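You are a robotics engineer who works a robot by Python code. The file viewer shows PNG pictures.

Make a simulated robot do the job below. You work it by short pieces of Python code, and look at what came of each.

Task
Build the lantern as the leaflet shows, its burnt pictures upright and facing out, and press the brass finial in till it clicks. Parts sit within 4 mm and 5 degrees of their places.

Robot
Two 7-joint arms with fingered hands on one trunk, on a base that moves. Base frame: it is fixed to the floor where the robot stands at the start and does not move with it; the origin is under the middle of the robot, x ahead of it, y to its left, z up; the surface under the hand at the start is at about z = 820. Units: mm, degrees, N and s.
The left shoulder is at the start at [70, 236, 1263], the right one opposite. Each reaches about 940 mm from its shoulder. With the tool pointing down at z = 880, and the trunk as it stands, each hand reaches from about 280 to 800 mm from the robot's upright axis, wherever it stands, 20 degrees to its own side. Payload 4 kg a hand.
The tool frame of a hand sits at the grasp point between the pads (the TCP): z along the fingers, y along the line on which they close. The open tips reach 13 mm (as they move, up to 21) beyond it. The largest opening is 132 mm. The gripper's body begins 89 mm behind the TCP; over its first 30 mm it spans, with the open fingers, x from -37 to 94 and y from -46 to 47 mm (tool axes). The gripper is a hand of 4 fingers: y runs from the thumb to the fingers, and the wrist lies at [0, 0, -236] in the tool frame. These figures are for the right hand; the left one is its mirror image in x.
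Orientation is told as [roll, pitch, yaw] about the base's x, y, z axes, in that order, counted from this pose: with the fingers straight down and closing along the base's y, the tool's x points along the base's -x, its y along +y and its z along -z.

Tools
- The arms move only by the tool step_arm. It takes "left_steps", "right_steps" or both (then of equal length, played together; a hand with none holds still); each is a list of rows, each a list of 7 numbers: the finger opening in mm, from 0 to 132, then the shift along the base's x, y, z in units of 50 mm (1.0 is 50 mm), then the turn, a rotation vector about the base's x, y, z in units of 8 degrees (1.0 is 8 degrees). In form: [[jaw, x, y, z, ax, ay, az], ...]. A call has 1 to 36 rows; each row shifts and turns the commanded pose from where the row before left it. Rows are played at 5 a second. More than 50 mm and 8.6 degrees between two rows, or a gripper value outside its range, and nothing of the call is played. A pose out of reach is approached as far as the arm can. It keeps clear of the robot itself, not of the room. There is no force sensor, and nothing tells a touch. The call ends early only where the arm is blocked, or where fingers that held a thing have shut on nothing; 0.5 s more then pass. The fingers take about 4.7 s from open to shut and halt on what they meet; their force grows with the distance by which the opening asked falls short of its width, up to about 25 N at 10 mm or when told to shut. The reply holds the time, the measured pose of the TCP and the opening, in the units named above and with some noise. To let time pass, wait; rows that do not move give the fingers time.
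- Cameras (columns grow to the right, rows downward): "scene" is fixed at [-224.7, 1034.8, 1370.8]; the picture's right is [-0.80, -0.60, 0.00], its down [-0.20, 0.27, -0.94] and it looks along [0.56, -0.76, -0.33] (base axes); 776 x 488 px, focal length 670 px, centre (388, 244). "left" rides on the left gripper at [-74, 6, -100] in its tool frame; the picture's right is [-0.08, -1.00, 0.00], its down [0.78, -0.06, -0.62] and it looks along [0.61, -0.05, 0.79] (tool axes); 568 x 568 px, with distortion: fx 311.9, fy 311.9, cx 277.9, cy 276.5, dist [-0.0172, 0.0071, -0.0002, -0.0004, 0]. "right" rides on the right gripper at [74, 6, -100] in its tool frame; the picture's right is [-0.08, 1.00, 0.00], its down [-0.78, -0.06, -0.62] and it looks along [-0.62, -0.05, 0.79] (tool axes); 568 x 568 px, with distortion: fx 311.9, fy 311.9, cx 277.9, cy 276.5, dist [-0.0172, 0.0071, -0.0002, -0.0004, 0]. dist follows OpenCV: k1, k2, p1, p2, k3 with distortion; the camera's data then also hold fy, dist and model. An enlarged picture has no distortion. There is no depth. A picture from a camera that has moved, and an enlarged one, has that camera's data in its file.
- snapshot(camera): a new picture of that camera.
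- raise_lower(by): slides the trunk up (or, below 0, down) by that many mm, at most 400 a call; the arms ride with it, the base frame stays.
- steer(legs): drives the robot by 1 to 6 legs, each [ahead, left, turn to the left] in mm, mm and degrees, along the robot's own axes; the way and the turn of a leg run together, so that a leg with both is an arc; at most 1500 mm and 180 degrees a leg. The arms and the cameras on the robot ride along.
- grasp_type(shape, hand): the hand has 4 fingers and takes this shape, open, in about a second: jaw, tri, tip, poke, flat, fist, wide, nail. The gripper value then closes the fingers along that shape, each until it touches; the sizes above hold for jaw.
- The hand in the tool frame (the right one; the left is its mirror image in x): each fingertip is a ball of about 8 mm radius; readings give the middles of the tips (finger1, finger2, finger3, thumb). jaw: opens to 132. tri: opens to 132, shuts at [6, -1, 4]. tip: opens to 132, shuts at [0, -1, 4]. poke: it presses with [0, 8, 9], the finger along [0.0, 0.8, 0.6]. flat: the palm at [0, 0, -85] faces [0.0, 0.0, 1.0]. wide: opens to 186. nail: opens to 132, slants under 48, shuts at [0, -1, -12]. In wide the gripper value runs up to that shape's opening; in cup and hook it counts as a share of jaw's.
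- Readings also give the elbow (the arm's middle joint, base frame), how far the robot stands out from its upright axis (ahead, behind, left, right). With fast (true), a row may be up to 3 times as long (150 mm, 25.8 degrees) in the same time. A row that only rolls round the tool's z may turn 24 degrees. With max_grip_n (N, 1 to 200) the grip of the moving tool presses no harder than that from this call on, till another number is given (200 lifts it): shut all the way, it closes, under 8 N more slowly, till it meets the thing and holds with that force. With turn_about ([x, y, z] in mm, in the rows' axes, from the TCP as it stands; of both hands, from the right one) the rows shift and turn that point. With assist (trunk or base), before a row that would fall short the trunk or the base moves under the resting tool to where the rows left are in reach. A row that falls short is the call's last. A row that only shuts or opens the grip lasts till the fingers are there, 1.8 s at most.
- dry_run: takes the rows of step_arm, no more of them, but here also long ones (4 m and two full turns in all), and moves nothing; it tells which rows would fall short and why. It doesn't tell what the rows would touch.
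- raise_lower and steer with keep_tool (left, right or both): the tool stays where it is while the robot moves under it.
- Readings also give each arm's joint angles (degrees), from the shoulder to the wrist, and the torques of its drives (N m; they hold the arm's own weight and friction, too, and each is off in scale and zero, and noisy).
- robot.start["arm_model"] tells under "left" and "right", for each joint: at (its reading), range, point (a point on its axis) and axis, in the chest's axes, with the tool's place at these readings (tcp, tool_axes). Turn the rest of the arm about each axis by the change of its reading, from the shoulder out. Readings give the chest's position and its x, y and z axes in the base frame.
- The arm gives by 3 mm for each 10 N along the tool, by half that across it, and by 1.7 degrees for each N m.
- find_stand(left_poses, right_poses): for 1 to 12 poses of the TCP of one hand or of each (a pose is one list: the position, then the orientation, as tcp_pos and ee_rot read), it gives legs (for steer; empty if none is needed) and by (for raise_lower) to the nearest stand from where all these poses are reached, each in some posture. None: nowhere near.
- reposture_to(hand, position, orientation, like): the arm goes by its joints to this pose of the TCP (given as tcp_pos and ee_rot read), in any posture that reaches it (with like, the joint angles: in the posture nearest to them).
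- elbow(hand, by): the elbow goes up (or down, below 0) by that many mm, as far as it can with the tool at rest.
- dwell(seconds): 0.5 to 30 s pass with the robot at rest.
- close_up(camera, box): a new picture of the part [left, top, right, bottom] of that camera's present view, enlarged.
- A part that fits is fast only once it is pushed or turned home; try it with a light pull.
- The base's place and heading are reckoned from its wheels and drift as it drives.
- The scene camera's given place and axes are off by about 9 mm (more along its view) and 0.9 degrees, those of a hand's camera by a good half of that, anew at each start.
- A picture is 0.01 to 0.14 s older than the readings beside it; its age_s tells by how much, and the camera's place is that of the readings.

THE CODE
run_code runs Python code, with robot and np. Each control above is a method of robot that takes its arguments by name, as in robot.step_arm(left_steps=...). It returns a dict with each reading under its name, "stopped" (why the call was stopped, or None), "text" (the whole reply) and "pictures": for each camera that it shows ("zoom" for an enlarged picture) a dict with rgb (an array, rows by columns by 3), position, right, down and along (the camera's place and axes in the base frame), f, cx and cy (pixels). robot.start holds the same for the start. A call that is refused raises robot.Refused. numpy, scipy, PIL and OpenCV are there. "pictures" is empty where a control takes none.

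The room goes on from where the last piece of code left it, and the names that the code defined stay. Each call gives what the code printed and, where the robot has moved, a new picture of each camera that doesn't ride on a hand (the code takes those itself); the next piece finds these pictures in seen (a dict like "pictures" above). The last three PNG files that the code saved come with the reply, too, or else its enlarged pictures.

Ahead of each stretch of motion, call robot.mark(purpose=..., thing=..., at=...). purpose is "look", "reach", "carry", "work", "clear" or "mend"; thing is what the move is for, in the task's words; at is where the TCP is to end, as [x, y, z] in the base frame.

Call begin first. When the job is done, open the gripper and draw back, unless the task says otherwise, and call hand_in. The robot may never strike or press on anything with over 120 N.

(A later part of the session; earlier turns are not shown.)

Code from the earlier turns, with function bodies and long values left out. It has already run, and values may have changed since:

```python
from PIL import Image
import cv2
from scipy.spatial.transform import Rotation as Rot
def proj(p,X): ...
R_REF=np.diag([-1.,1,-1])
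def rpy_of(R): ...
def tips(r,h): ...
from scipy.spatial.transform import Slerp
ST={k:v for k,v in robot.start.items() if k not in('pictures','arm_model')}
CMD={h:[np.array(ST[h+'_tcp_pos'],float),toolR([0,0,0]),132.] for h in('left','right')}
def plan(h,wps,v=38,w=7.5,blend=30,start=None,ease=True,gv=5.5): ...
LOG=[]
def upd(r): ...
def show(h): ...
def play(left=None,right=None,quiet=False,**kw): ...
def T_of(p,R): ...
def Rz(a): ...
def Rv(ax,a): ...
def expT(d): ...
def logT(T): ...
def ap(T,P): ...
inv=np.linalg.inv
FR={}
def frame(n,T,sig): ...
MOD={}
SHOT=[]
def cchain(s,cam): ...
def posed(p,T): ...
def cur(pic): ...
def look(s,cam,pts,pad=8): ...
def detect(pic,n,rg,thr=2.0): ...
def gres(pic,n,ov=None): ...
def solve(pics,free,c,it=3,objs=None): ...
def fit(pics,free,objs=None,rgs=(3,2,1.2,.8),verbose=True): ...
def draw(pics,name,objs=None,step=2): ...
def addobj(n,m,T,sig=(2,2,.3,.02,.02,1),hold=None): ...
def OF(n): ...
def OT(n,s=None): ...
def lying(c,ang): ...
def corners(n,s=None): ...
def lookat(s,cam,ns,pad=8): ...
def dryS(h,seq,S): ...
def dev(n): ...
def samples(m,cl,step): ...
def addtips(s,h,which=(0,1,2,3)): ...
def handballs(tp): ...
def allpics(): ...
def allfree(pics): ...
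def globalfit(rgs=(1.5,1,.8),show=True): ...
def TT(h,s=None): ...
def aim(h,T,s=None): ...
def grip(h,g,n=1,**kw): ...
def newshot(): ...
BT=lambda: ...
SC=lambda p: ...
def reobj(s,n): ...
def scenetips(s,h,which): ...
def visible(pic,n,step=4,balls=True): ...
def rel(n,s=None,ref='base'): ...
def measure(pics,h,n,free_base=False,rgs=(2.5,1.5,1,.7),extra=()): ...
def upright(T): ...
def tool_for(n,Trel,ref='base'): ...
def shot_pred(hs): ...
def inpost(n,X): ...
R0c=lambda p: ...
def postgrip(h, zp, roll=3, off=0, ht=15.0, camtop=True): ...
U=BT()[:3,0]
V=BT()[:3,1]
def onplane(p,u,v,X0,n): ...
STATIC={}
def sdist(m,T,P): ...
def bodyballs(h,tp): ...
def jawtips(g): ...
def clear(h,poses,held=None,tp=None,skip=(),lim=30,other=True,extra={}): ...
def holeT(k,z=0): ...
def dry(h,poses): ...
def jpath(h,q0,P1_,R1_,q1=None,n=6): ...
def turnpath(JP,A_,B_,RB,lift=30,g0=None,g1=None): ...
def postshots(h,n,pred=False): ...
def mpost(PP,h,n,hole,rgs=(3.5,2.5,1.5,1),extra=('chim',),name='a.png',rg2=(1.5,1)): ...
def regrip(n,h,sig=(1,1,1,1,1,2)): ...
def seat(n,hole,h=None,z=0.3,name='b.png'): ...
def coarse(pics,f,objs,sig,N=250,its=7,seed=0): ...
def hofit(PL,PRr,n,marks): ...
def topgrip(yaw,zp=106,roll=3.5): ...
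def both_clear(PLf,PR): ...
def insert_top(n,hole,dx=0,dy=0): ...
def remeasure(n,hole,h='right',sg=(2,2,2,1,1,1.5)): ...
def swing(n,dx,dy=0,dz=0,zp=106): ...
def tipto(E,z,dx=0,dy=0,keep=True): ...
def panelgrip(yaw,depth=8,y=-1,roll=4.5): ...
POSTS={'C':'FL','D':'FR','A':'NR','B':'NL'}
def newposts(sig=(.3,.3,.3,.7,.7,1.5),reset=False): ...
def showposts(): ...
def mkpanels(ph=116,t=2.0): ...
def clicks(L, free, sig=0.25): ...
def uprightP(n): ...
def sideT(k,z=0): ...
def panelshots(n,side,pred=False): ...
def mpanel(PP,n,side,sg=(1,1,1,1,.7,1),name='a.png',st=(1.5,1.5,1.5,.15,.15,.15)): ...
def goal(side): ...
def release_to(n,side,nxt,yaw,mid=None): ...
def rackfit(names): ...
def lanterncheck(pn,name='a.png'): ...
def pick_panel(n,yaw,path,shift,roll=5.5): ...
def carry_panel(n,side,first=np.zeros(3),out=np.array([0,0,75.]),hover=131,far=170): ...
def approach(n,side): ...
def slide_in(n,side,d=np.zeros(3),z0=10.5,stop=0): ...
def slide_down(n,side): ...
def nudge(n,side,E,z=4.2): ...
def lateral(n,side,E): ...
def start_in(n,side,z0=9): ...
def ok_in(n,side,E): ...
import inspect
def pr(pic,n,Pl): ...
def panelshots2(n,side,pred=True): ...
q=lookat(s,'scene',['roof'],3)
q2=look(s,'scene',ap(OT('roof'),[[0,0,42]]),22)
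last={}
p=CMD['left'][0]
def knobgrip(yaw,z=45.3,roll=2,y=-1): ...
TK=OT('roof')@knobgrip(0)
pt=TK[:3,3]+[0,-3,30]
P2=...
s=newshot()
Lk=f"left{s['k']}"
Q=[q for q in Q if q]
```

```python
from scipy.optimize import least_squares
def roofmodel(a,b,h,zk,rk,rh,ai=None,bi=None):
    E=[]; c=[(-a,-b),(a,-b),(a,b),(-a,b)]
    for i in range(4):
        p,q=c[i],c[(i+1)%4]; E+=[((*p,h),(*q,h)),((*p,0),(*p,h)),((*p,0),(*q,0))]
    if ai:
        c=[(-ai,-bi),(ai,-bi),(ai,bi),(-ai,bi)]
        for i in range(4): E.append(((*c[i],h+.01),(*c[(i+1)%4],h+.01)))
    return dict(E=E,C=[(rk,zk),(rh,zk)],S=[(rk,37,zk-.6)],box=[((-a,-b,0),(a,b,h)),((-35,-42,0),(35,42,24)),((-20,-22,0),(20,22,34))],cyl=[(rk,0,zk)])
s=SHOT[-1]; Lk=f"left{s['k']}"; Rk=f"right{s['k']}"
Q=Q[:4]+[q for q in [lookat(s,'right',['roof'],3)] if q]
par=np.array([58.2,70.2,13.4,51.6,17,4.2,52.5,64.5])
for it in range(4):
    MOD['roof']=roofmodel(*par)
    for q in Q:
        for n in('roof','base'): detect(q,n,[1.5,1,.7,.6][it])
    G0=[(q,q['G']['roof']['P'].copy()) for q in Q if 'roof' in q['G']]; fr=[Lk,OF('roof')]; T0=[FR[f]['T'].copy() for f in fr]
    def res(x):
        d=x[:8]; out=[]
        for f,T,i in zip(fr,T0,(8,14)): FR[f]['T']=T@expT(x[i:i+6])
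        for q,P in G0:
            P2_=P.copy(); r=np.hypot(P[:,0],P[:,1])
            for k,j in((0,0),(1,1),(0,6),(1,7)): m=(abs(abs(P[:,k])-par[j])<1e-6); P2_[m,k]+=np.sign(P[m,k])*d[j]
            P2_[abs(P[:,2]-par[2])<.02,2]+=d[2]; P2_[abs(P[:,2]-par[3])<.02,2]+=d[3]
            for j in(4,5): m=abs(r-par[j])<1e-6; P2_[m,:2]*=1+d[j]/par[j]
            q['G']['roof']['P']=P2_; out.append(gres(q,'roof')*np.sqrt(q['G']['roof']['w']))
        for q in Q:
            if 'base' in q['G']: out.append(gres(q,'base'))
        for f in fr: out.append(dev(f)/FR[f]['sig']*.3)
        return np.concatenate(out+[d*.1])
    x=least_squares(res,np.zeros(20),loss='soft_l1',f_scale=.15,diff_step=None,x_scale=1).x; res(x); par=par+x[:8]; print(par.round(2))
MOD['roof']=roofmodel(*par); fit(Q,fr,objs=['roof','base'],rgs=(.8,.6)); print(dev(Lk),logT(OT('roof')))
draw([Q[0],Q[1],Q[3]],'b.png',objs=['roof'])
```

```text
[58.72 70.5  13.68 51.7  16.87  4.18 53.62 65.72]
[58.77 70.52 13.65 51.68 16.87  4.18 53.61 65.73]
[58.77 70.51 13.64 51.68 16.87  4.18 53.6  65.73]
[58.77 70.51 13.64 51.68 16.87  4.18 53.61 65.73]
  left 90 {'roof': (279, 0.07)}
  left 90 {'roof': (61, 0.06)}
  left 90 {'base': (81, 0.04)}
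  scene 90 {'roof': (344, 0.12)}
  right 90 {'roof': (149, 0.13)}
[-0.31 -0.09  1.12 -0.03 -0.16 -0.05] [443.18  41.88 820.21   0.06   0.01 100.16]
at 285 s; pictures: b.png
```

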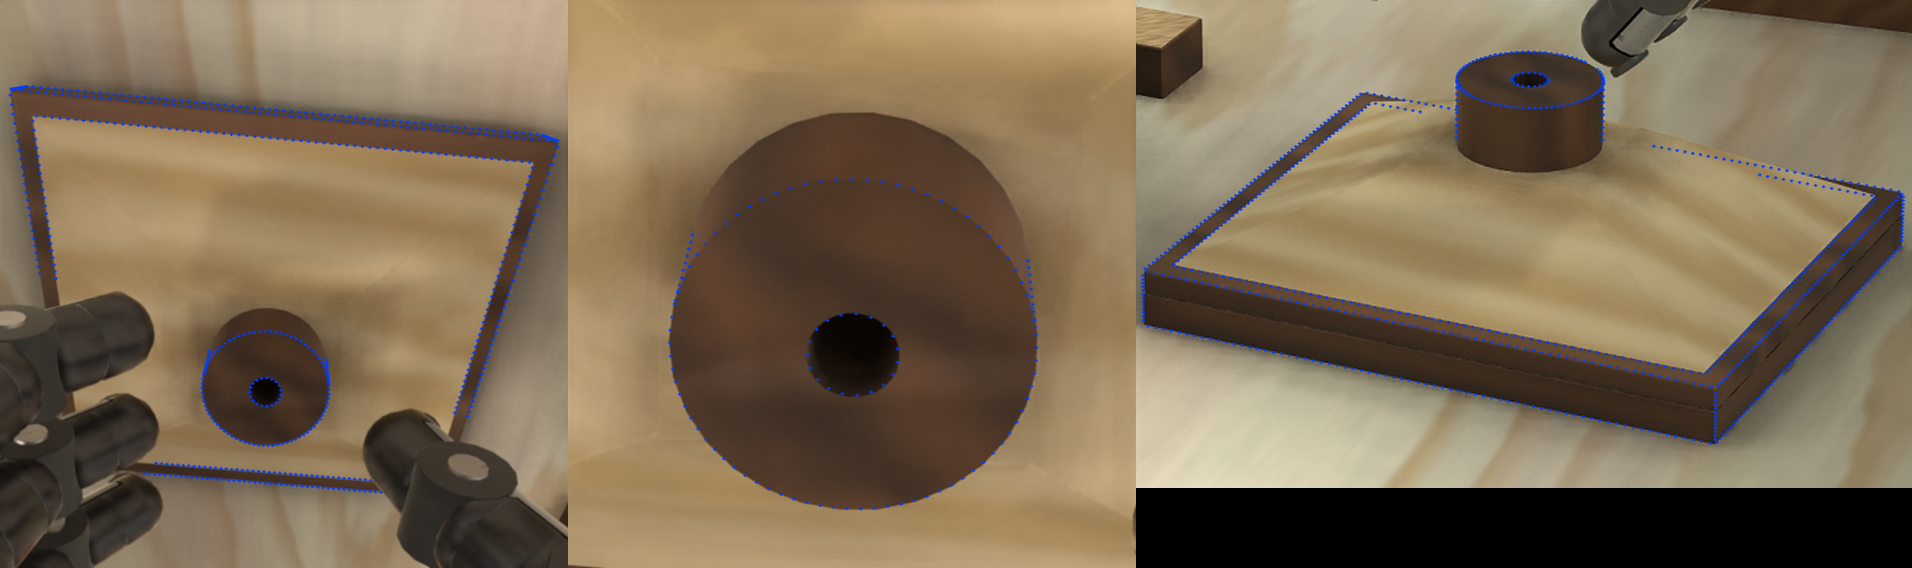

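```python
MOD['roof']['box']=[MOD['roof']['box'][0]]+[((-(53.6-t*34),-(65.7-t*45),0),(53.6-t*34,65.7-t*45,13.6+t*22.4)) for t in(.1,.2,.35,.5,.65,.8,.97)]
TK=OT('roof')@knobgrip(0,45.3,2,-.8); p,R=aim('left',TK); print(p-CMD['left'][0])
play(left=plan('left',[(p+[0,0,12],R,45,8),(p,R,44,5)],blend=2),quiet=True)
grip('left',0,max_grip_n=10)
addobj('roof','roof',inv(knobgrip(0,45.3,2,-.8)),(2,2,2,1.5,1.5,2),'left'); s=shot_pred(['left'])
P=[lookat(s,'left',['roof'],3),look(s,'scene',tips(ST,'left'),25),lookat(s,'scene',['roof'],3)]
print(coarse(P[:1],OF('roof'),['roof'],(1,1,1,.7,.7,1.5))); fit(P,[OF('roof'),f"left{s['k']}"],objs=['roof'],rgs=(1.2,.8,.6))
print(dev(OF('roof')),logT(OT('roof')),'tips in roof',ap(inv(FR[OF('roof')]['T']),ST['left_fingertips']).round(1).tolist()); draw(P[:2],'c.png',objs=['roof'])
```

```text
[ -0.13  -1.59 -33.22]
left t 290.5 tcp [440.9, 41.3, 871.8] rot [2.4, 0.6, 99.7] gap 21.3 | cmd [442.28  37.25 866.17] [  2.2    0.22 100.01] 0
  tips [[-22.7, 0.2, 5.4], [0.4, 20.7, 4.9], [22.5, 17.5, 6.2], [0.1, -27.6, 4.1]]
  q [93.9, 36.6, -124.3, 108.6, -58.5, -4.4, -17.0] tau [18.93, -0.84, 4.65, -2.34, 0.22, -0.79, 0.28] elb [336.3, 259.3, 1333.2] chest [19.0, -199.7, 1333.4]
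0.74
  left 91 {'roof': (244, 0.08)}
  scene 91 {'roof': (162, 0.17)}
  scene 91 {'roof': (276, 0.17)}
[ 0.03 -2.57 -2.49 -0.44 -0.65  1.09] [445.91  41.   819.66   0.09   0.07 100.77] tips in roof [[23.3, 2.8, 46.2], [0.6, 23.7, 47.8], [-21.6, 21.0, 46.6], [-0.1, -24.6, 46.6]]
at 291 s; pictures: scene, c.png
```

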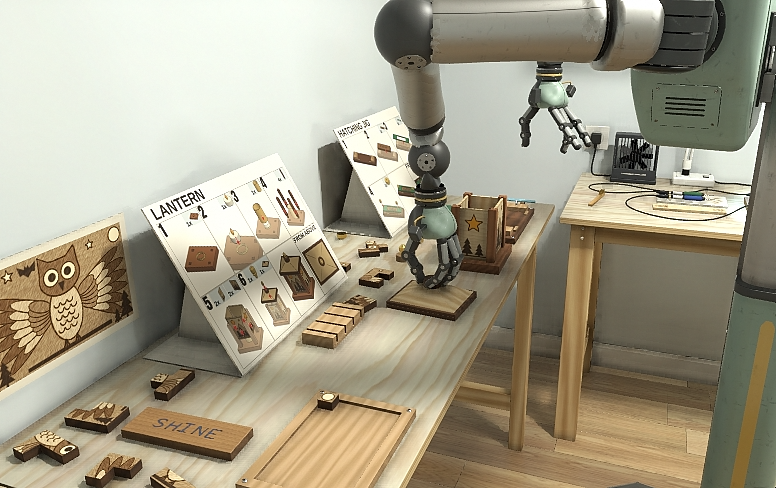

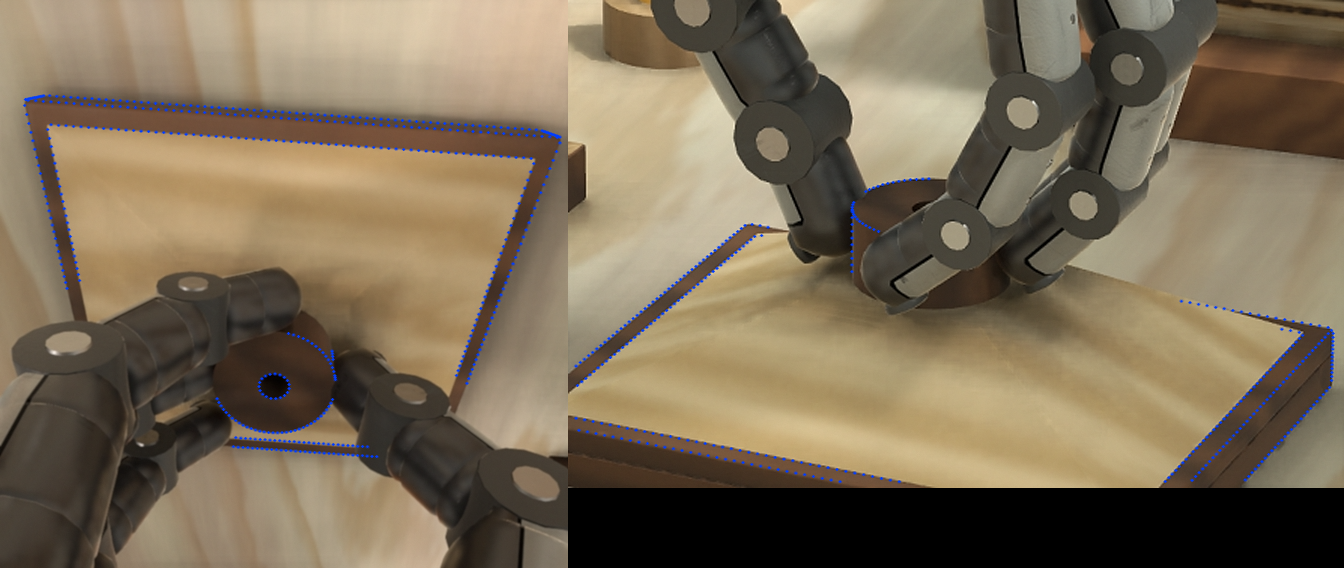

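```python
Th=tool_for('roof',T_of([0,0,112],np.eye(3))); print(Th[:3,3],rpy_of(Th[:3,:3]))
robot.mark(purpose='carry',thing='roof',at=[float(x) for x in Th[:3,3]])
p,R=CMD['left'][:2]
play(left=[(p+[0,0,z],R,0) for z in(1.2,3,5.5,8)])
def roofshot():
    regrip('roof','left',(2,2,2,3,3,3)); s=newshot()
    P=[lookat(s,'left',['roof'],5),look(s,'scene',tips(ST,'left'),25),lookat(s,'scene',['roof'],5)]
    print(coarse(P[:1],OF('roof'),['roof'],(1,1,1,1.5,1.5,1.5))); fit(P[:1],[OF('roof')],objs=['roof'],rgs=(1.2,.8),verbose=False)
    coarse(P[1:],f"left{s['k']}",['roof'],(1,1,1.5,.1,.1,.1))
    fit(P,[OF('roof'),f"left{s['k']}"],objs=['roof'],rgs=(1.2,.8,.6))
    print(dev(OF('roof')),logT(OT('roof')),'tips in roof',ap(inv(FR[OF('roof')]['T']),ST['left_fingertips']).round(1).tolist()); draw(P,'c.png',objs=['roof'])
roofshot()
```

```text
[ 490.28 -208.17 1003.61] [ 2.43  0.66 16.16]
left t 291.8 tcp [441.4, 42.6, 876.7] rot [2.0, 0.2, 100.0] gap 18.1 | cmd [442.28  37.25 874.17] [  2.2    0.22 100.01] 0
  tips [[-22.7, 0.2, 5.4], [-0.5, 23.3, 5.1], [23.0, 5.7, 5.6], [-0.3, -23.6, 2.6]]
  q [94.5, 36.8, -124.1, 109.6, -59.3, -4.9, -15.9] tau [21.04, -1.32, 6.44, -1.27, -0.18, 0.0, 0.1] elb [334.8, 260.8, 1337.0] chest [20.5, -198.3, 1333.3]
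0.73
  left 92 {'roof': (222, 0.09)}
  scene 92 {'roof': (142, 0.16)}
  scene 92 {'roof': (269, 0.17)}
[ 0.03  2.13  0.34 -0.92 -0.49  0.44] [444.1   41.37 824.7   -0.15  -1.67 101.53] tips in roof [[23.6, -0.2, 45.7], [2.1, 23.4, 47.7], [-21.9, 6.5, 46.7], [0.6, -23.5, 47.5]]
at 292 s; pictures: scene
```

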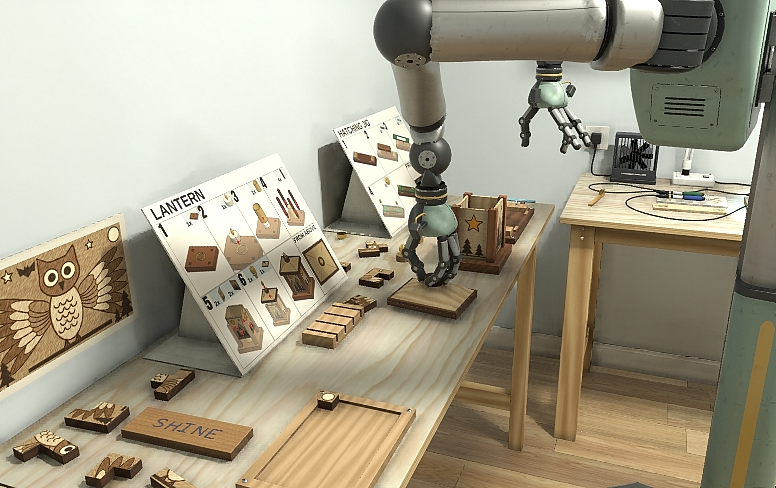

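View c.png

```text
The path c.png is not an absolute path, it should start with `/`. Maybe you meant /c.png?
```

```python
s=SHOT[-1]
P=[look(s,'left',ap(OT('roof'),[[0,0,45]]),35),look(s,'scene',ap(OT('roof'),[[0,0,45]]),30),look(s,'right',ap(OT('roof'),[[0,0,45]]),30)]
draw(P,'d.png',objs=['roof'])
```

```text
at 292 s; pictures: d.png
```

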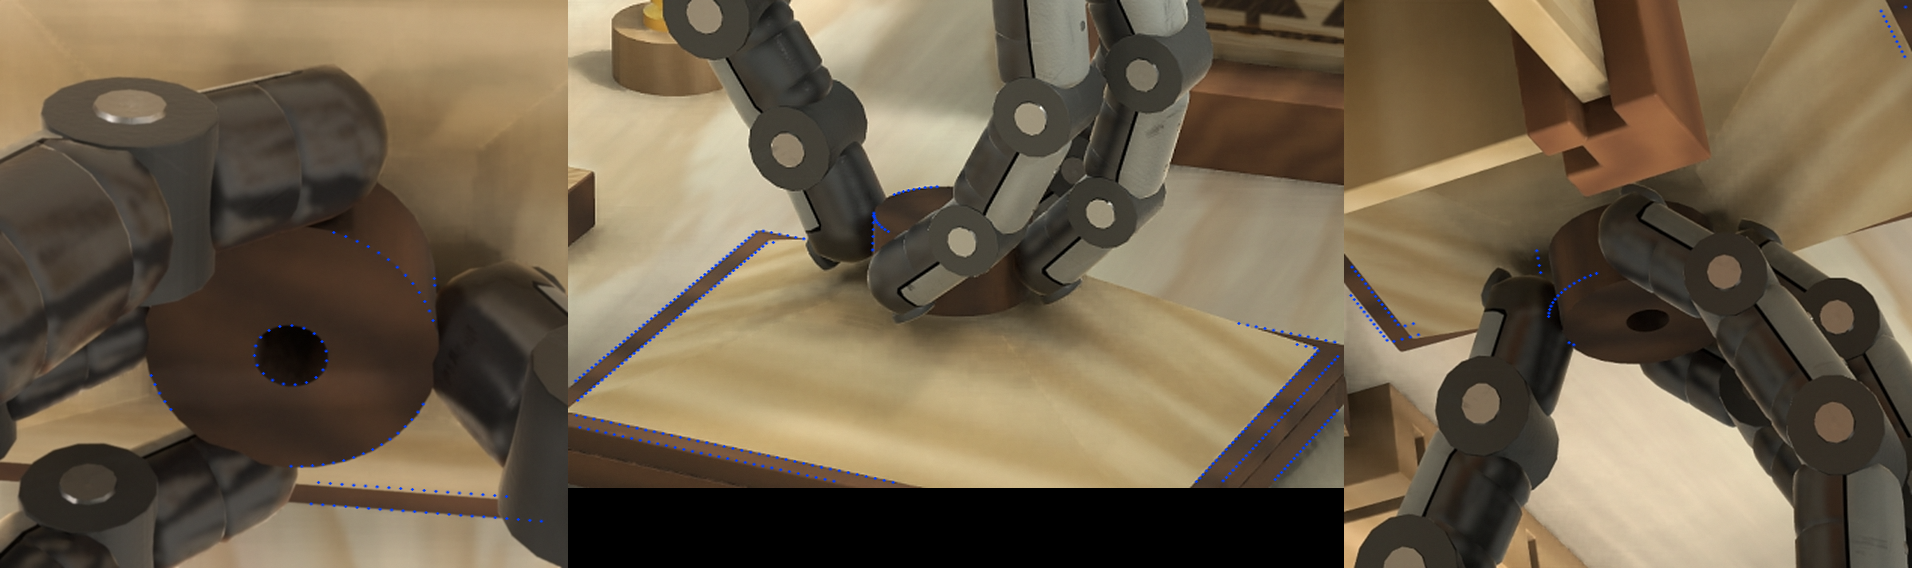

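```python
p,R=CMD['left'][:2]
play(left=[(p+[0,0,z],R,0) for z in(1.5,4,7,10)])
roofshot()
```

```text
left t 293.5 tcp [441.3, 42.2, 886.4] rot [2.0, 0.2, 100.0] gap 16.9 | cmd [442.28  37.25 884.17] [  2.2    0.22 100.01] 0
  tips [[-23.6, -1.5, 4.5], [-0.5, 23.3, 5.1], [23.0, 5.7, 5.6], [-0.3, -23.6, 2.6]]
  q [95.4, 37.2, -123.5, 110.6, -60.3, -4.3, -15.2] tau [21.26, -1.01, 6.12, -1.29, -0.14, -0.18, 0.21] elb [335.9, 259.8, 1344.1] chest [20.3, -198.3, 1333.3]
0.79
  left 93 {'roof': (219, 0.09)}
  scene 93 {'roof': (130, 0.17)}
  scene 93 {'roof': (268, 0.17)}
[-0.27  0.43 -0.17  0.07  0.4   0.72] [443.37  40.18 834.22  -0.39  -1.35 102.2 ] tips in roof [[24.4, -2.7, 46.8], [2.3, 23.0, 47.9], [-21.9, 6.4, 46.7], [0.3, -23.9, 47.7]]
at 294 s; pictures: scene
```

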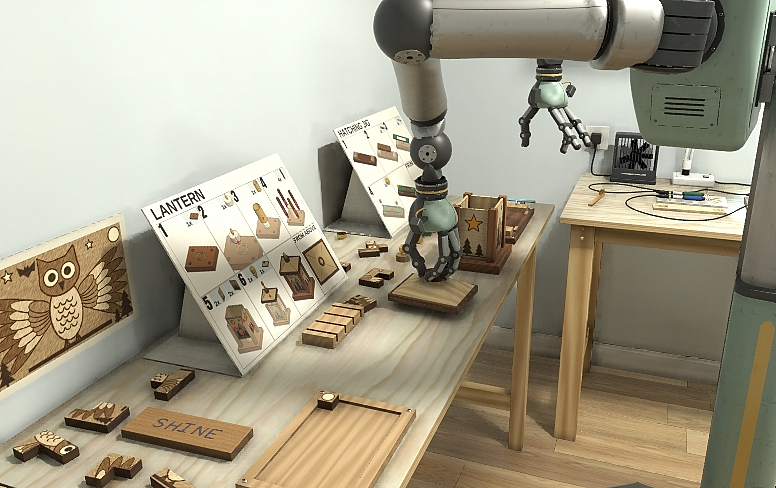

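```python
upd(robot.dwell(seconds=3)); show('left'); roofshot()
```

```text
left t 296.5 tcp [441.5, 42.3, 886.5] rot [2.0, 0.2, 100.0] gap 17.1 | cmd [442.28  37.25 884.17] [  2.2    0.22 100.01] 0
  tips [[-23.4, -2.6, 4.8], [-0.5, 23.3, 5.1], [23.0, 5.7, 5.6], [-0.3, -23.6, 2.6]]
  q [95.5, 37.2, -123.5, 110.6, -60.3, -4.3, -15.2] tau [21.44, -0.67, 5.82, -1.16, -0.16, -0.11, 0.16] elb [335.9, 259.8, 1344.1] chest [20.4, -198.3, 1333.3]
0.8
  left 94 {'roof': (222, 0.09)}
  scene 94 {'roof': (134, 0.17)}
  scene 94 {'roof': (263, 0.16)}
[ 0.87  0.45  0.17  0.69 -1.07 -0.09] [442.91  40.88 834.46   1.04  -1.52 102.13] tips in roof [[24.2, -3.6, 45.9], [2.3, 23.1, 47.4], [-21.9, 6.5, 46.9], [0.3, -23.8, 47.8]]
at 297 s; pictures: scene
```

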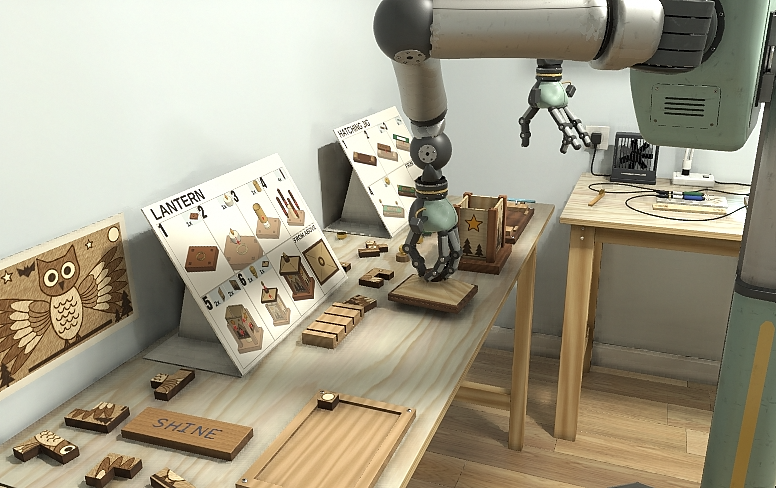

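```python
p,R=CMD['left'][:2]
Th=tool_for('roof',T_of([0,0,131],np.eye(3))); pt=Th[:3,3]-[-1,4,2]
Rm=Slerp([0,1],Rot.from_matrix([R,Th[:3,:3]]))
P2=plan('left',[(np.r_[(p-V*45)[:2],pt[2]+18],Rm(.4).as_matrix(),None,24),(pt+[0,0,18],Th[:3,:3],None,26),(pt,None,None,9)],blend=45)
clear('left',P2,held='roof',lim=45); assert dry('left',P2+plan('left',[(pt-[0,0,22],None,None)],start=P2[-1]))
play(left=P2)
def roofmeas(pred=True,sg=(.7,.7,.7,1,1,1),st=(1,1,1.5,.1,.1,.1),name='a.png'):
    regrip('roof','left',(2,2,2,3,3,3)); newposts(); s=shot_pred(['left','right'] if pred else ['right']); Lk=f"left{s['k']}"; Rk=f"right{s['k']}"; M=['base',*POSTS]
    P=[lookat(s,'left',['roof','base'],5),lookat(s,'scene',['roof'],12),lookat(s,'right',['roof'],8),lookat(s,'right',M,3),lookat(s,'scene',M,3)]
    a=coarse(P[:1],OF('roof'),['roof'],sg); fit(P[:1],[OF('roof')],objs=['roof'],rgs=(1.2,.8),verbose=False)
    b=coarse(P[3:4],Rk,M,(1,1,1,.1,.1,.1)); fit(P[2:4],[Rk],objs=M,rgs=(1,.7),verbose=False)
    c=coarse(P[:3],Lk,['roof','base'],st)
    fit(P,[OF('roof'),Lk,Rk]+[OF(k) for k in POSTS],objs=['roof']+M,rgs=(1.2,.8,.6),verbose=False)
    print(a,b,c,[(p['cam'][0],{n:(len(p['G'][n]['P']),round(float(np.median(abs(gres(p,n)))),2)) for n in('roof','base') if n in p['G']}) for p in P])
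    print('grip',dev(OF('roof')),'tool',dev(Lk),'tips z',ap(inv(FR[OF('roof')]['T']),ST['left_fingertips'])[:,2].round(1)); print('roof rel base',logT(rel('roof'))); showposts()
    draw(P[:3],name,objs=['roof']+M); return P
PP=roofmeas(False,(1,1,1,1.5,1.5,1.5),(2,2,2,.15,.15,.15))
```

```text
clear 19 {('held', 'table'): (18.7, 0), ('held', 'C'): (11.0, 18), ('held', 'P3'): (18.1, 18), ('held', 'B'): (10.9, 18), ('held', 'P2'): (20.5, 18), ('held', 'P4'): (21.1, 18), ('held', 'A'): (14.1, 18), ('held', 'D'): (13.4, 18), ('held', 'P1'): (24.4, 18)}
every row is in reach
left t 301.4 tcp [492.8, -210.9, 1023.9] rot [2.2, 1.9, 14.9] gap 15.4 | cmd [ 492.61 -215.07 1020.28] [ 2.55  1.81 15.09] 0.0
  tips [[-23.4, -2.6, 4.8], [-0.5, 23.3, 5.1], [23.0, 5.7, 5.6], [-0.2, -24.2, 4.1]]
  q [110.7, -2.8, -115.0, 91.6, -65.2, 22.1, -77.0] tau [22.86, 3.19, 6.11, -4.59, -0.24, -0.09, 0.16] elb [392.0, 27.6, 1440.9] chest [21.0, -199.8, 1333.1]
0.9 0.82 0.85 [('l', {'roof': (227, 0.07), 'base': (64, 0.14)}), ('s', {'roof': (278, 0.15)}), ('r', {'roof': (247, 0.14), 'base': (21, 0.13)}), ('r', {'roof': (200, 0.11), 'base': (106, 0.16)}), ('s', {'roof': (169, 0.14), 'base': (117, 0.11)})]
grip [ 0.7   0.55 -0.22  0.66 -0.86  0.14] tool [-1.99  0.21  0.99  0.06 -0.07 -0.17] tips z [45.8 47.4 47.4 46.8]
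roof rel base [  2.5    0.95 131.83   0.36  -0.73   0.01]
   FL top [  0.14  -0.42 119.36] yaw -0.3
   FR top [  0.07   0.3  119.36] yaw 0.6
   NR top [  0.41   0.23 119.41] yaw -0.3
   NL top [  0.38  -0.15 119.39] yaw -0.2
at 301 s; pictures: scene, a.png
```

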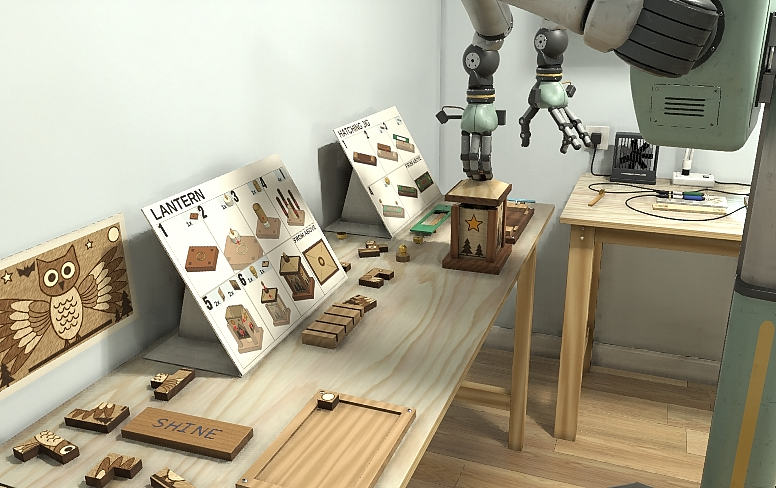

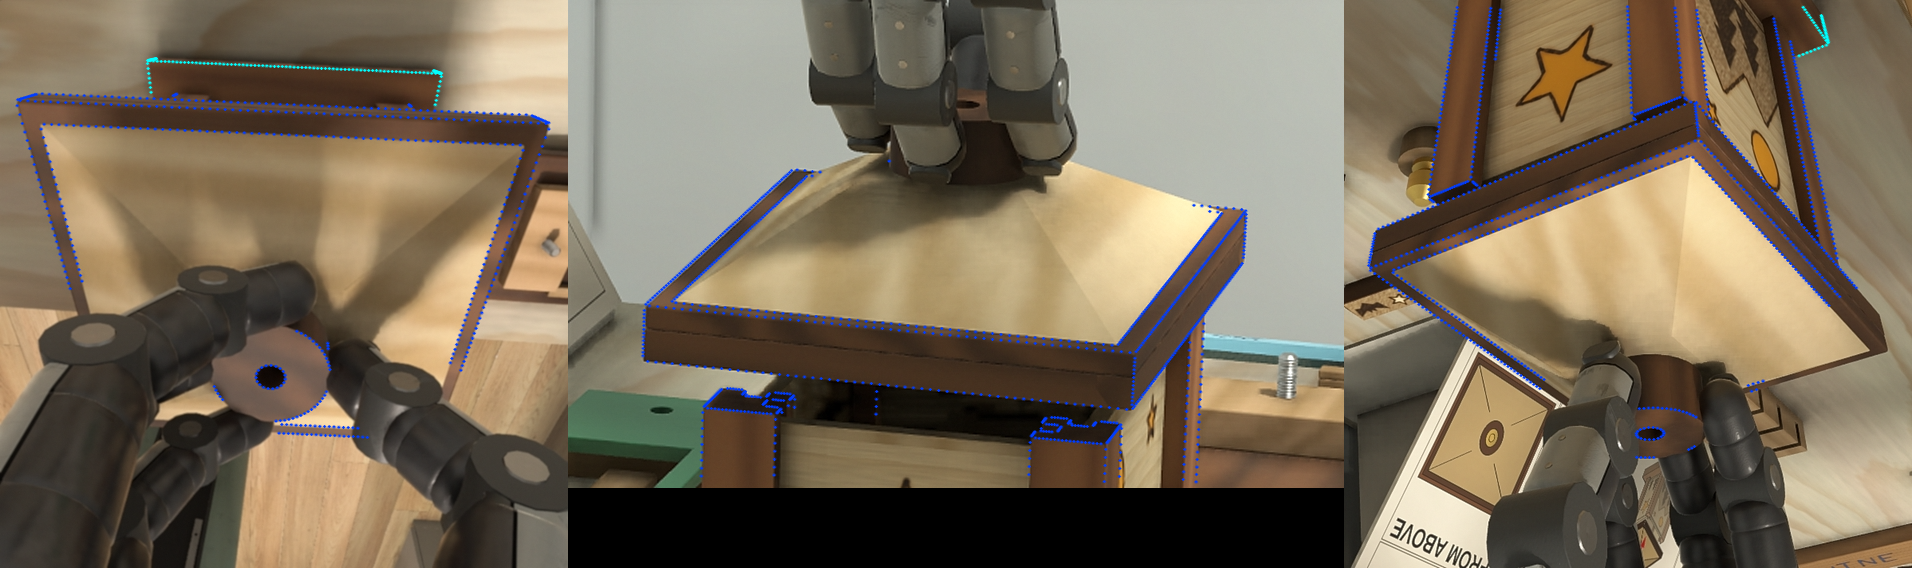

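```python
p,R=aim('left',tool_for('roof',T_of([.25,0,121.3],np.eye(3)))); print(p-CMD['left'][0])
play(left=plan('left',[(p+[0,0,4],R,None,4),(p,R,None,3)],blend=0))
PP=roofmeas()
```

```text
[ -1.34  -1.07 -10.54]
left t 302.7 tcp [491.6, -209.9, 1012.9] rot [2.0, 2.4, 15.0] gap 15.6 | cmd [ 491.28 -216.14 1009.74] [ 2.16  2.54 15.07] 0.0
  tips [[-23.0, -1.8, 3.9], [-0.5, 23.3, 5.1], [23.0, 5.7, 5.6], [-0.2, -24.2, 4.1]]
  q [109.4, -3.0, -115.6, 91.0, -64.5, 21.5, -77.3] tau [22.84, 2.38, 5.91, -4.78, -0.14, -0.09, 0.13] elb [395.0, 33.0, 1434.9] chest [21.0, -199.8, 1333.1]
0.91 0.84 0.83 [('l', {'roof': (224, 0.06), 'base': (63, 0.14)}), ('s', {'roof': (277, 0.14)}), ('r', {'roof': (261, 0.13), 'base': (27, 0.3)}), ('r', {'roof': (230, 0.13), 'base': (108, 0.18)}), ('s', {'roof': (219, 0.17), 'base': (117, 0.13)})]
grip [-0.57  0.   -0.08 -0.04  0.73  0.25] tool [-0.65 -0.56  1.05  0.06  0.03 -0.21] tips z [47.1 47.5 47.2 46.9]
roof rel base [  0.52   0.7  120.53   0.2    0.49   0.28]
   FL top [  0.11  -0.74 119.35] yaw -1.1
   FR top [  0.05   0.39 119.36] yaw 0.7
   NR top [  0.41   0.24 119.41] yaw -0.2
   NL top [  0.41  -0.23 119.39] yaw -0.1
at 303 s; pictures: scene, a.png
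```

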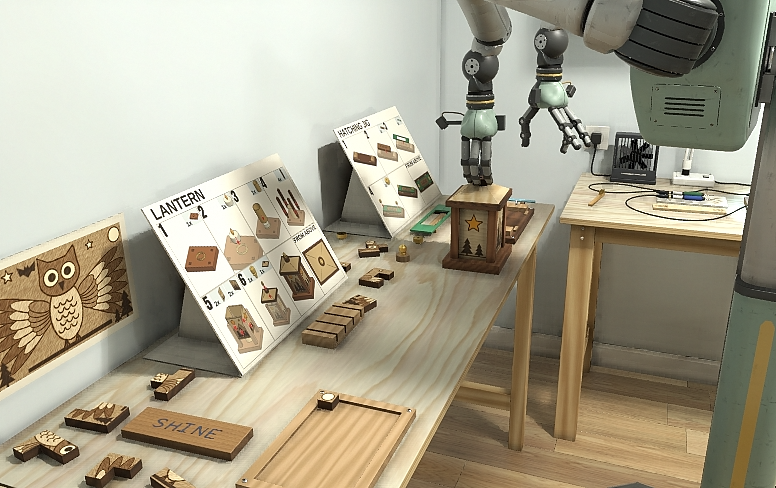

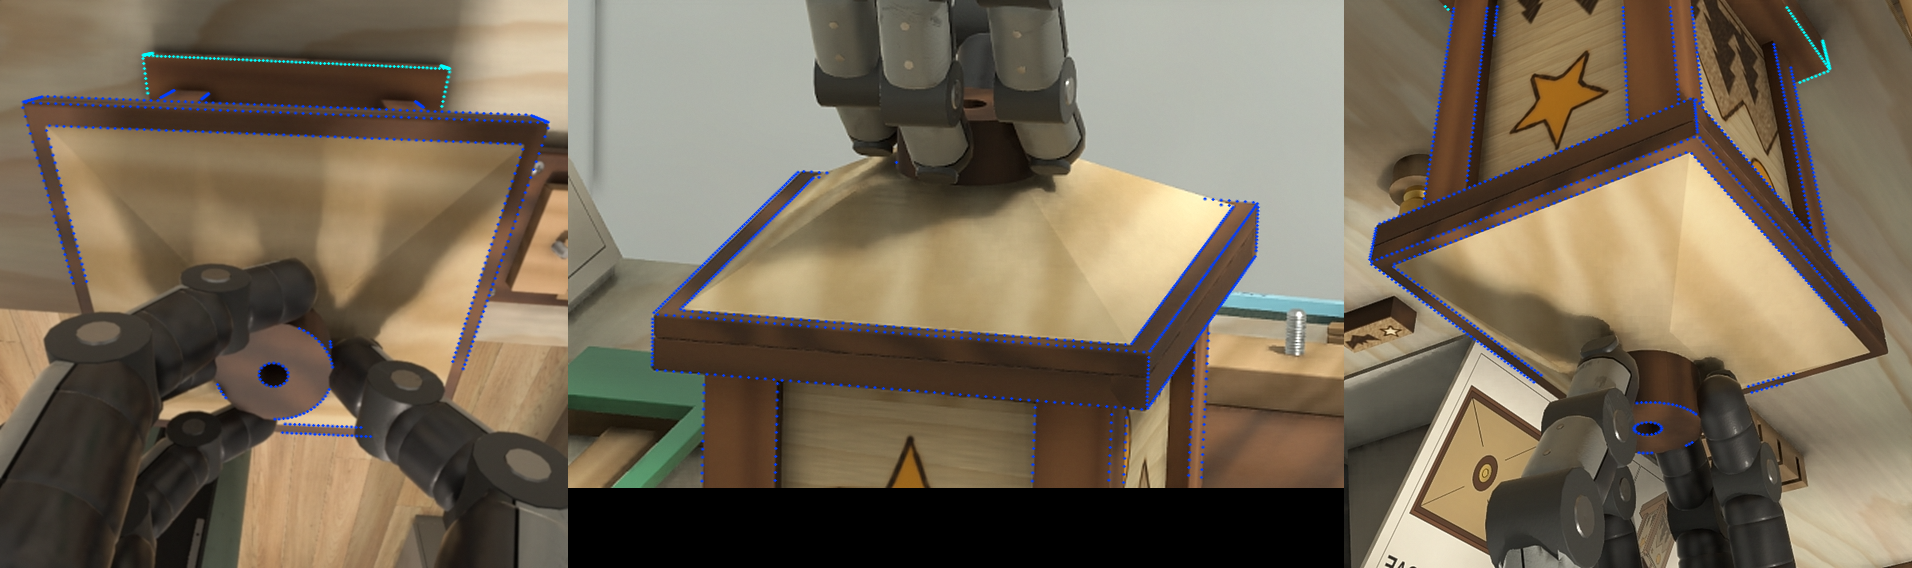

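```python
p,R=CMD['left'][:2]; p=p-U*.2-V*.7; R=Rz(-.25)@R
play(left=[(p-[0,0,z],R,0) for z in(.3,1.5,3.2,5)])
PP=roofmeas(sg=(.7,.7,1,1,1,1))
```

```text
left t 303.8 tcp [492.0, -211.6, 1008.1] rot [2.0, 2.4, 15.0] gap 15.6 | cmd [ 491.3  -216.86 1004.74] [ 2.16  2.54 14.82] 0
  tips [[-23.0, -1.8, 3.9], [-0.5, 23.3, 5.1], [23.0, 5.7, 5.6], [-0.2, -24.2, 4.1]]
  q [108.9, -3.3, -115.9, 90.8, -64.3, 21.2, -77.3] tau [22.61, 3.21, 5.9, -4.6, -0.13, -0.16, 0.11] elb [398.1, 29.1, 1434.0] chest [21.0, -199.8, 1333.1]
0.94 0.87 0.85 [('l', {'roof': (225, 0.06), 'base': (63, 0.18)}), ('s', {'roof': (277, 0.16)}), ('r', {'roof': (273, 0.14), 'base': (31, 0.21)}), ('r', {'roof': (245, 0.12), 'base': (107, 0.15)}), ('s', {'roof': (236, 0.15), 'base': (116, 0.13)})]
grip [-0.02 -0.   -0.01 -0.01  0.   -0.01] tool [-0.16 -0.71  0.58  0.09  0.07 -0.09] tips z [47.1 47.5 47.2 46.9]
roof rel base [  0.27  -0.47 116.42   0.24   0.54   0.26]
   FL top [  0.15  -0.86 119.35] yaw -1.2
   FR top [  0.02   0.18 119.36] yaw 0.7
   NR top [  0.48   0.06 119.41] yaw -0.2
   NL top [  0.49  -0.45 119.39] yaw -0.1
at 304 s; pictures: scene, a.png
```

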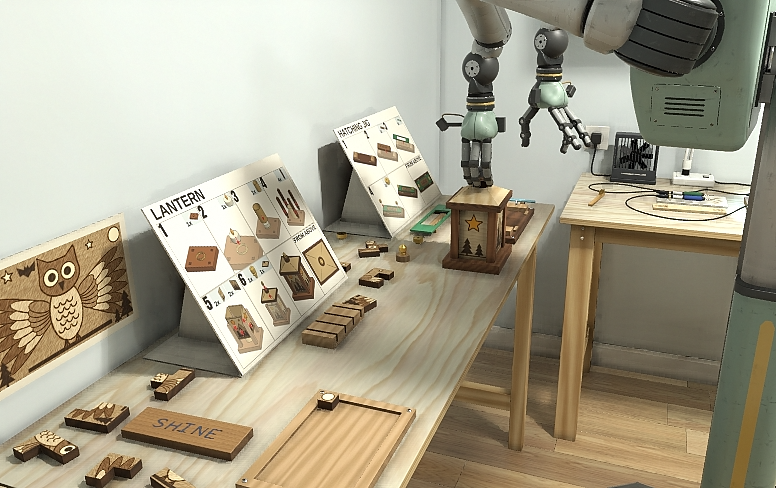

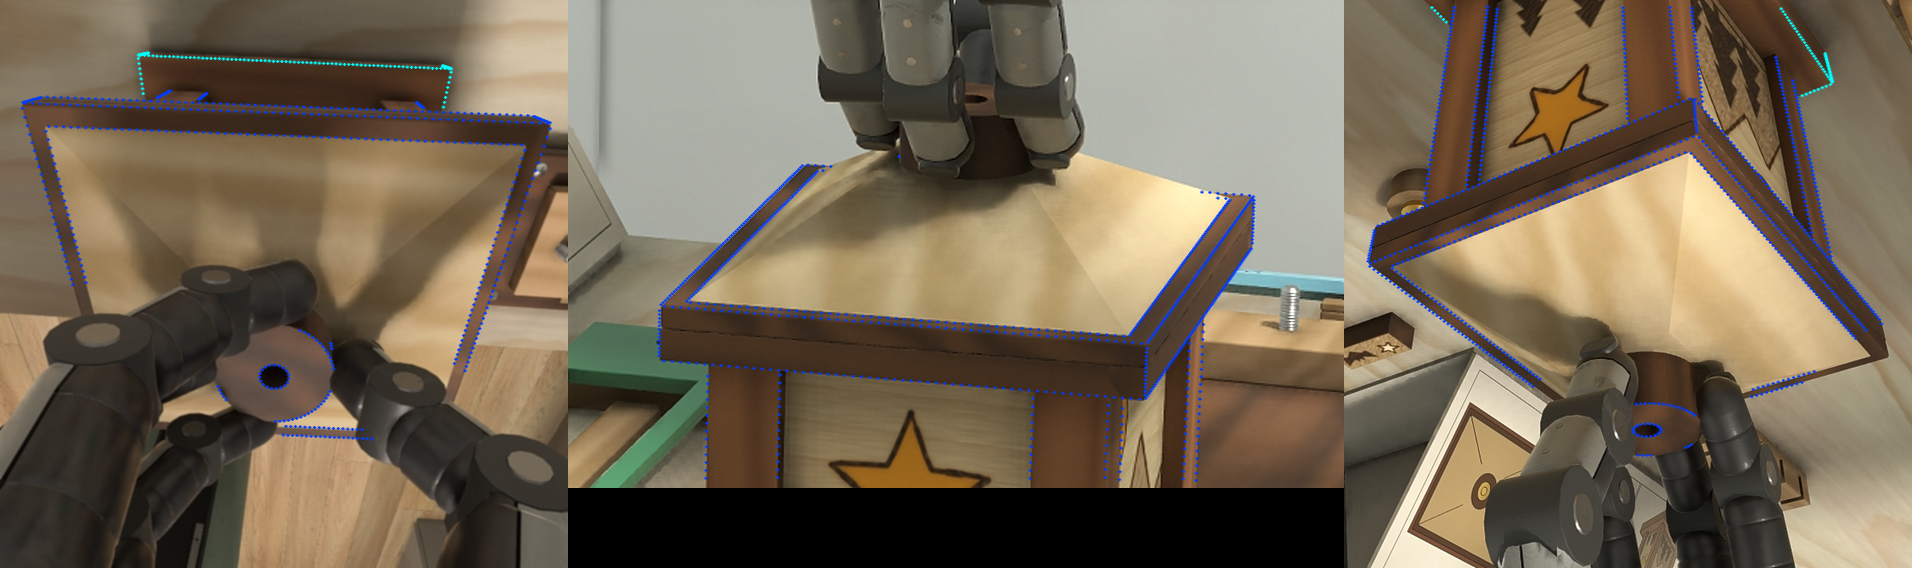

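```python
p,R=CMD['left'][:2]; p=p+V*.3
play(left=[(p-[0,0,z],R,0) for z in(1.5,3.7,5.5,6.8)])
PP=roofmeas(sg=(.7,.7,1,1,1,1))
```

```text
left t 304.7 tcp [490.8, -211.4, 1002.9] rot [2.0, 2.4, 15.0] gap 15.5 | cmd [ 491.21 -216.58  997.94] [ 2.16  2.54 14.82] 0
  tips [[-23.0, -1.8, 3.9], [-0.5, 23.3, 5.1], [23.0, 5.7, 5.6], [-0.4, -23.3, 4.4]]
  q [108.3, -3.4, -116.2, 90.5, -64.0, 20.7, -77.3] tau [20.57, 1.55, 4.93, -4.25, 0.13, -0.26, 0.13] elb [396.3, 29.7, 1429.3] chest [20.6, -199.7, 1333.3]
0.92 0.82 0.85 [('l', {'roof': (223, 0.06), 'base': (63, 0.14)}), ('s', {'roof': (276, 0.14)}), ('r', {'roof': (284, 0.11), 'base': (37, 0.28)}), ('r', {'roof': (264, 0.1), 'base': (107, 0.18)}), ('s', {'roof': (256, 0.15), 'base': (117, 0.13)})]
grip [ 0.35 -0.08  0.49 -0.26 -0.38 -0.07] tool [-0.88  0.1   1.61  0.03  0.02 -0.09] tips z [46.4 47.1 46.9 46. ]
roof rel base [  0.41  -0.6  111.69  -0.06   0.12   0.21]
   FL top [  0.13  -0.99 119.35] yaw -1.4
   FR top [  0.83   0.33 119.36] yaw 0.6
   NR top [  0.37  -0.12 119.41] yaw -0.2
   NL top [  0.38  -0.62 119.39] yaw -0.0
at 305 s; pictures: scene, a.png
```

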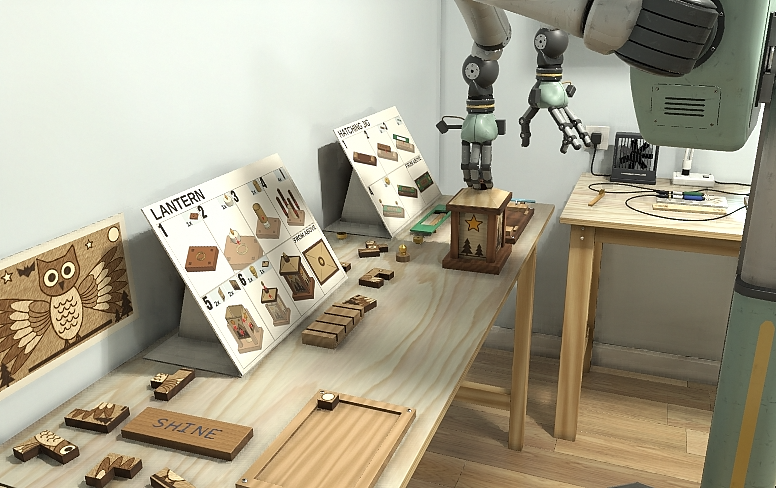

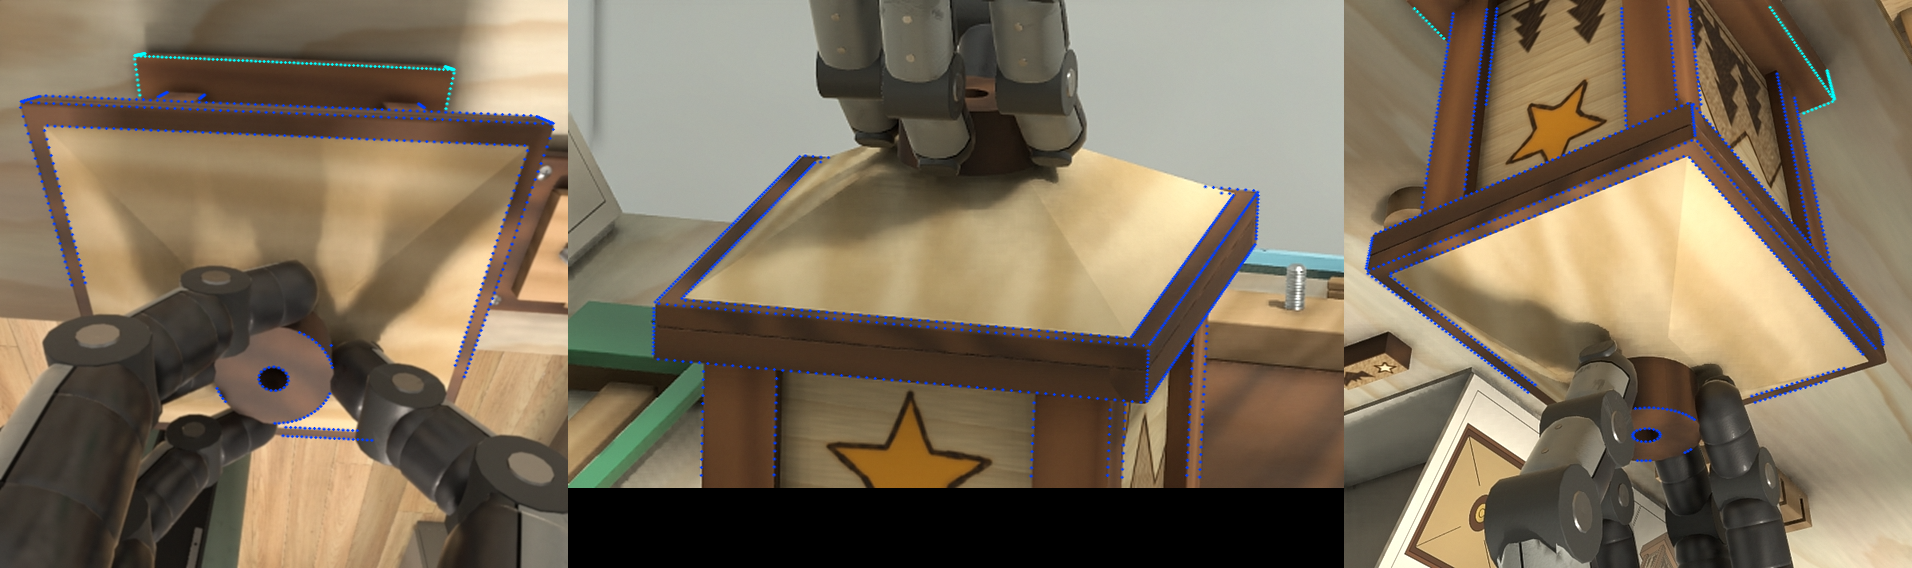

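```python
s=SHOT[-1]
P=[look(s,'scene',OT('finial')[:3,3]+[0,0,5],25),look(s,'scene',OT('finial')[:3,3]+[0,0,5],90)]
draw(P,'a.png',objs=['finial','holder'])
z1=robot.close_up(camera='scene',box=[228,250,324,340])['pictures']['zoom']; z2=robot.close_up(camera='scene',box=[240,255,285,290])['pictures']['zoom']
Image.fromarray(np.hstack([np.asarray(z1['rgb']),np.asarray(z2['rgb'])]).astype(np.uint8)).save('b.png')
print(logT(OT('finial')),logT(rel('finial')),STATIC.keys())
# earlier hand-camera views of the finial
best=[]
for s_ in SHOT:
    for pic in s_['pics']:
        q=cur(pic); uv=proj(q,OT('finial')[:3,3][None]+[0,0,10])[0]; H,W=pic['im'].shape[:2]; d=(OT('finial')[:3,3]-q['position'])@q['along']
        if 40<uv[0]<W-40 and 40<uv[1]<H-40 and d>0: best.append((q['f']/d,s_['k'],pic['cam'],pic,uv))
best.sort(key=lambda t:-t[0]); print([(round(b[0],1),b[1],b[2]) for b in best[:10]])
ims=[]
for b in best[:4]:
    im=np.asarray(b[3]['p']['rgb']).astype(np.uint8); r=int(30*b[0]); im=np.pad(im,((r,r),(r,r),(0,0))); u,v=b[4].astype(int); ims.append(cv2.resize(im[v:v+2*r,u:u+2*r],(450,450),interpolation=cv2.INTER_CUBIC))
Image.fromarray(np.hstack(ims)).save('d.png')
```

```text
[ 628.62 -111.05  833.14    0.      0.      0.08] [161.57  54.56  -6.61   0.01  -0.01 -17.17] dict_keys(['leaf1', 'leaf2', 'table', 'jig', 'green'])
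[(np.float64(8.7), 18, 'right'), (np.float64(6.9), 17, 'right'), (np.float64(4.0), 0, 'scene'), (np.float64(3.9), 98, 'scene'), (np.float64(3.0), 57, 'right'), (np.float64(2.9), 98, 'scene'), (np.float64(2.8), 58, 'right'), (np.float64(2.5), 66, 'right'), (np.float64(2.3), 29, 'right'), (np.float64(2.2), 28, 'right')]
at 305 s; pictures: a.png, b.png, d.png
```

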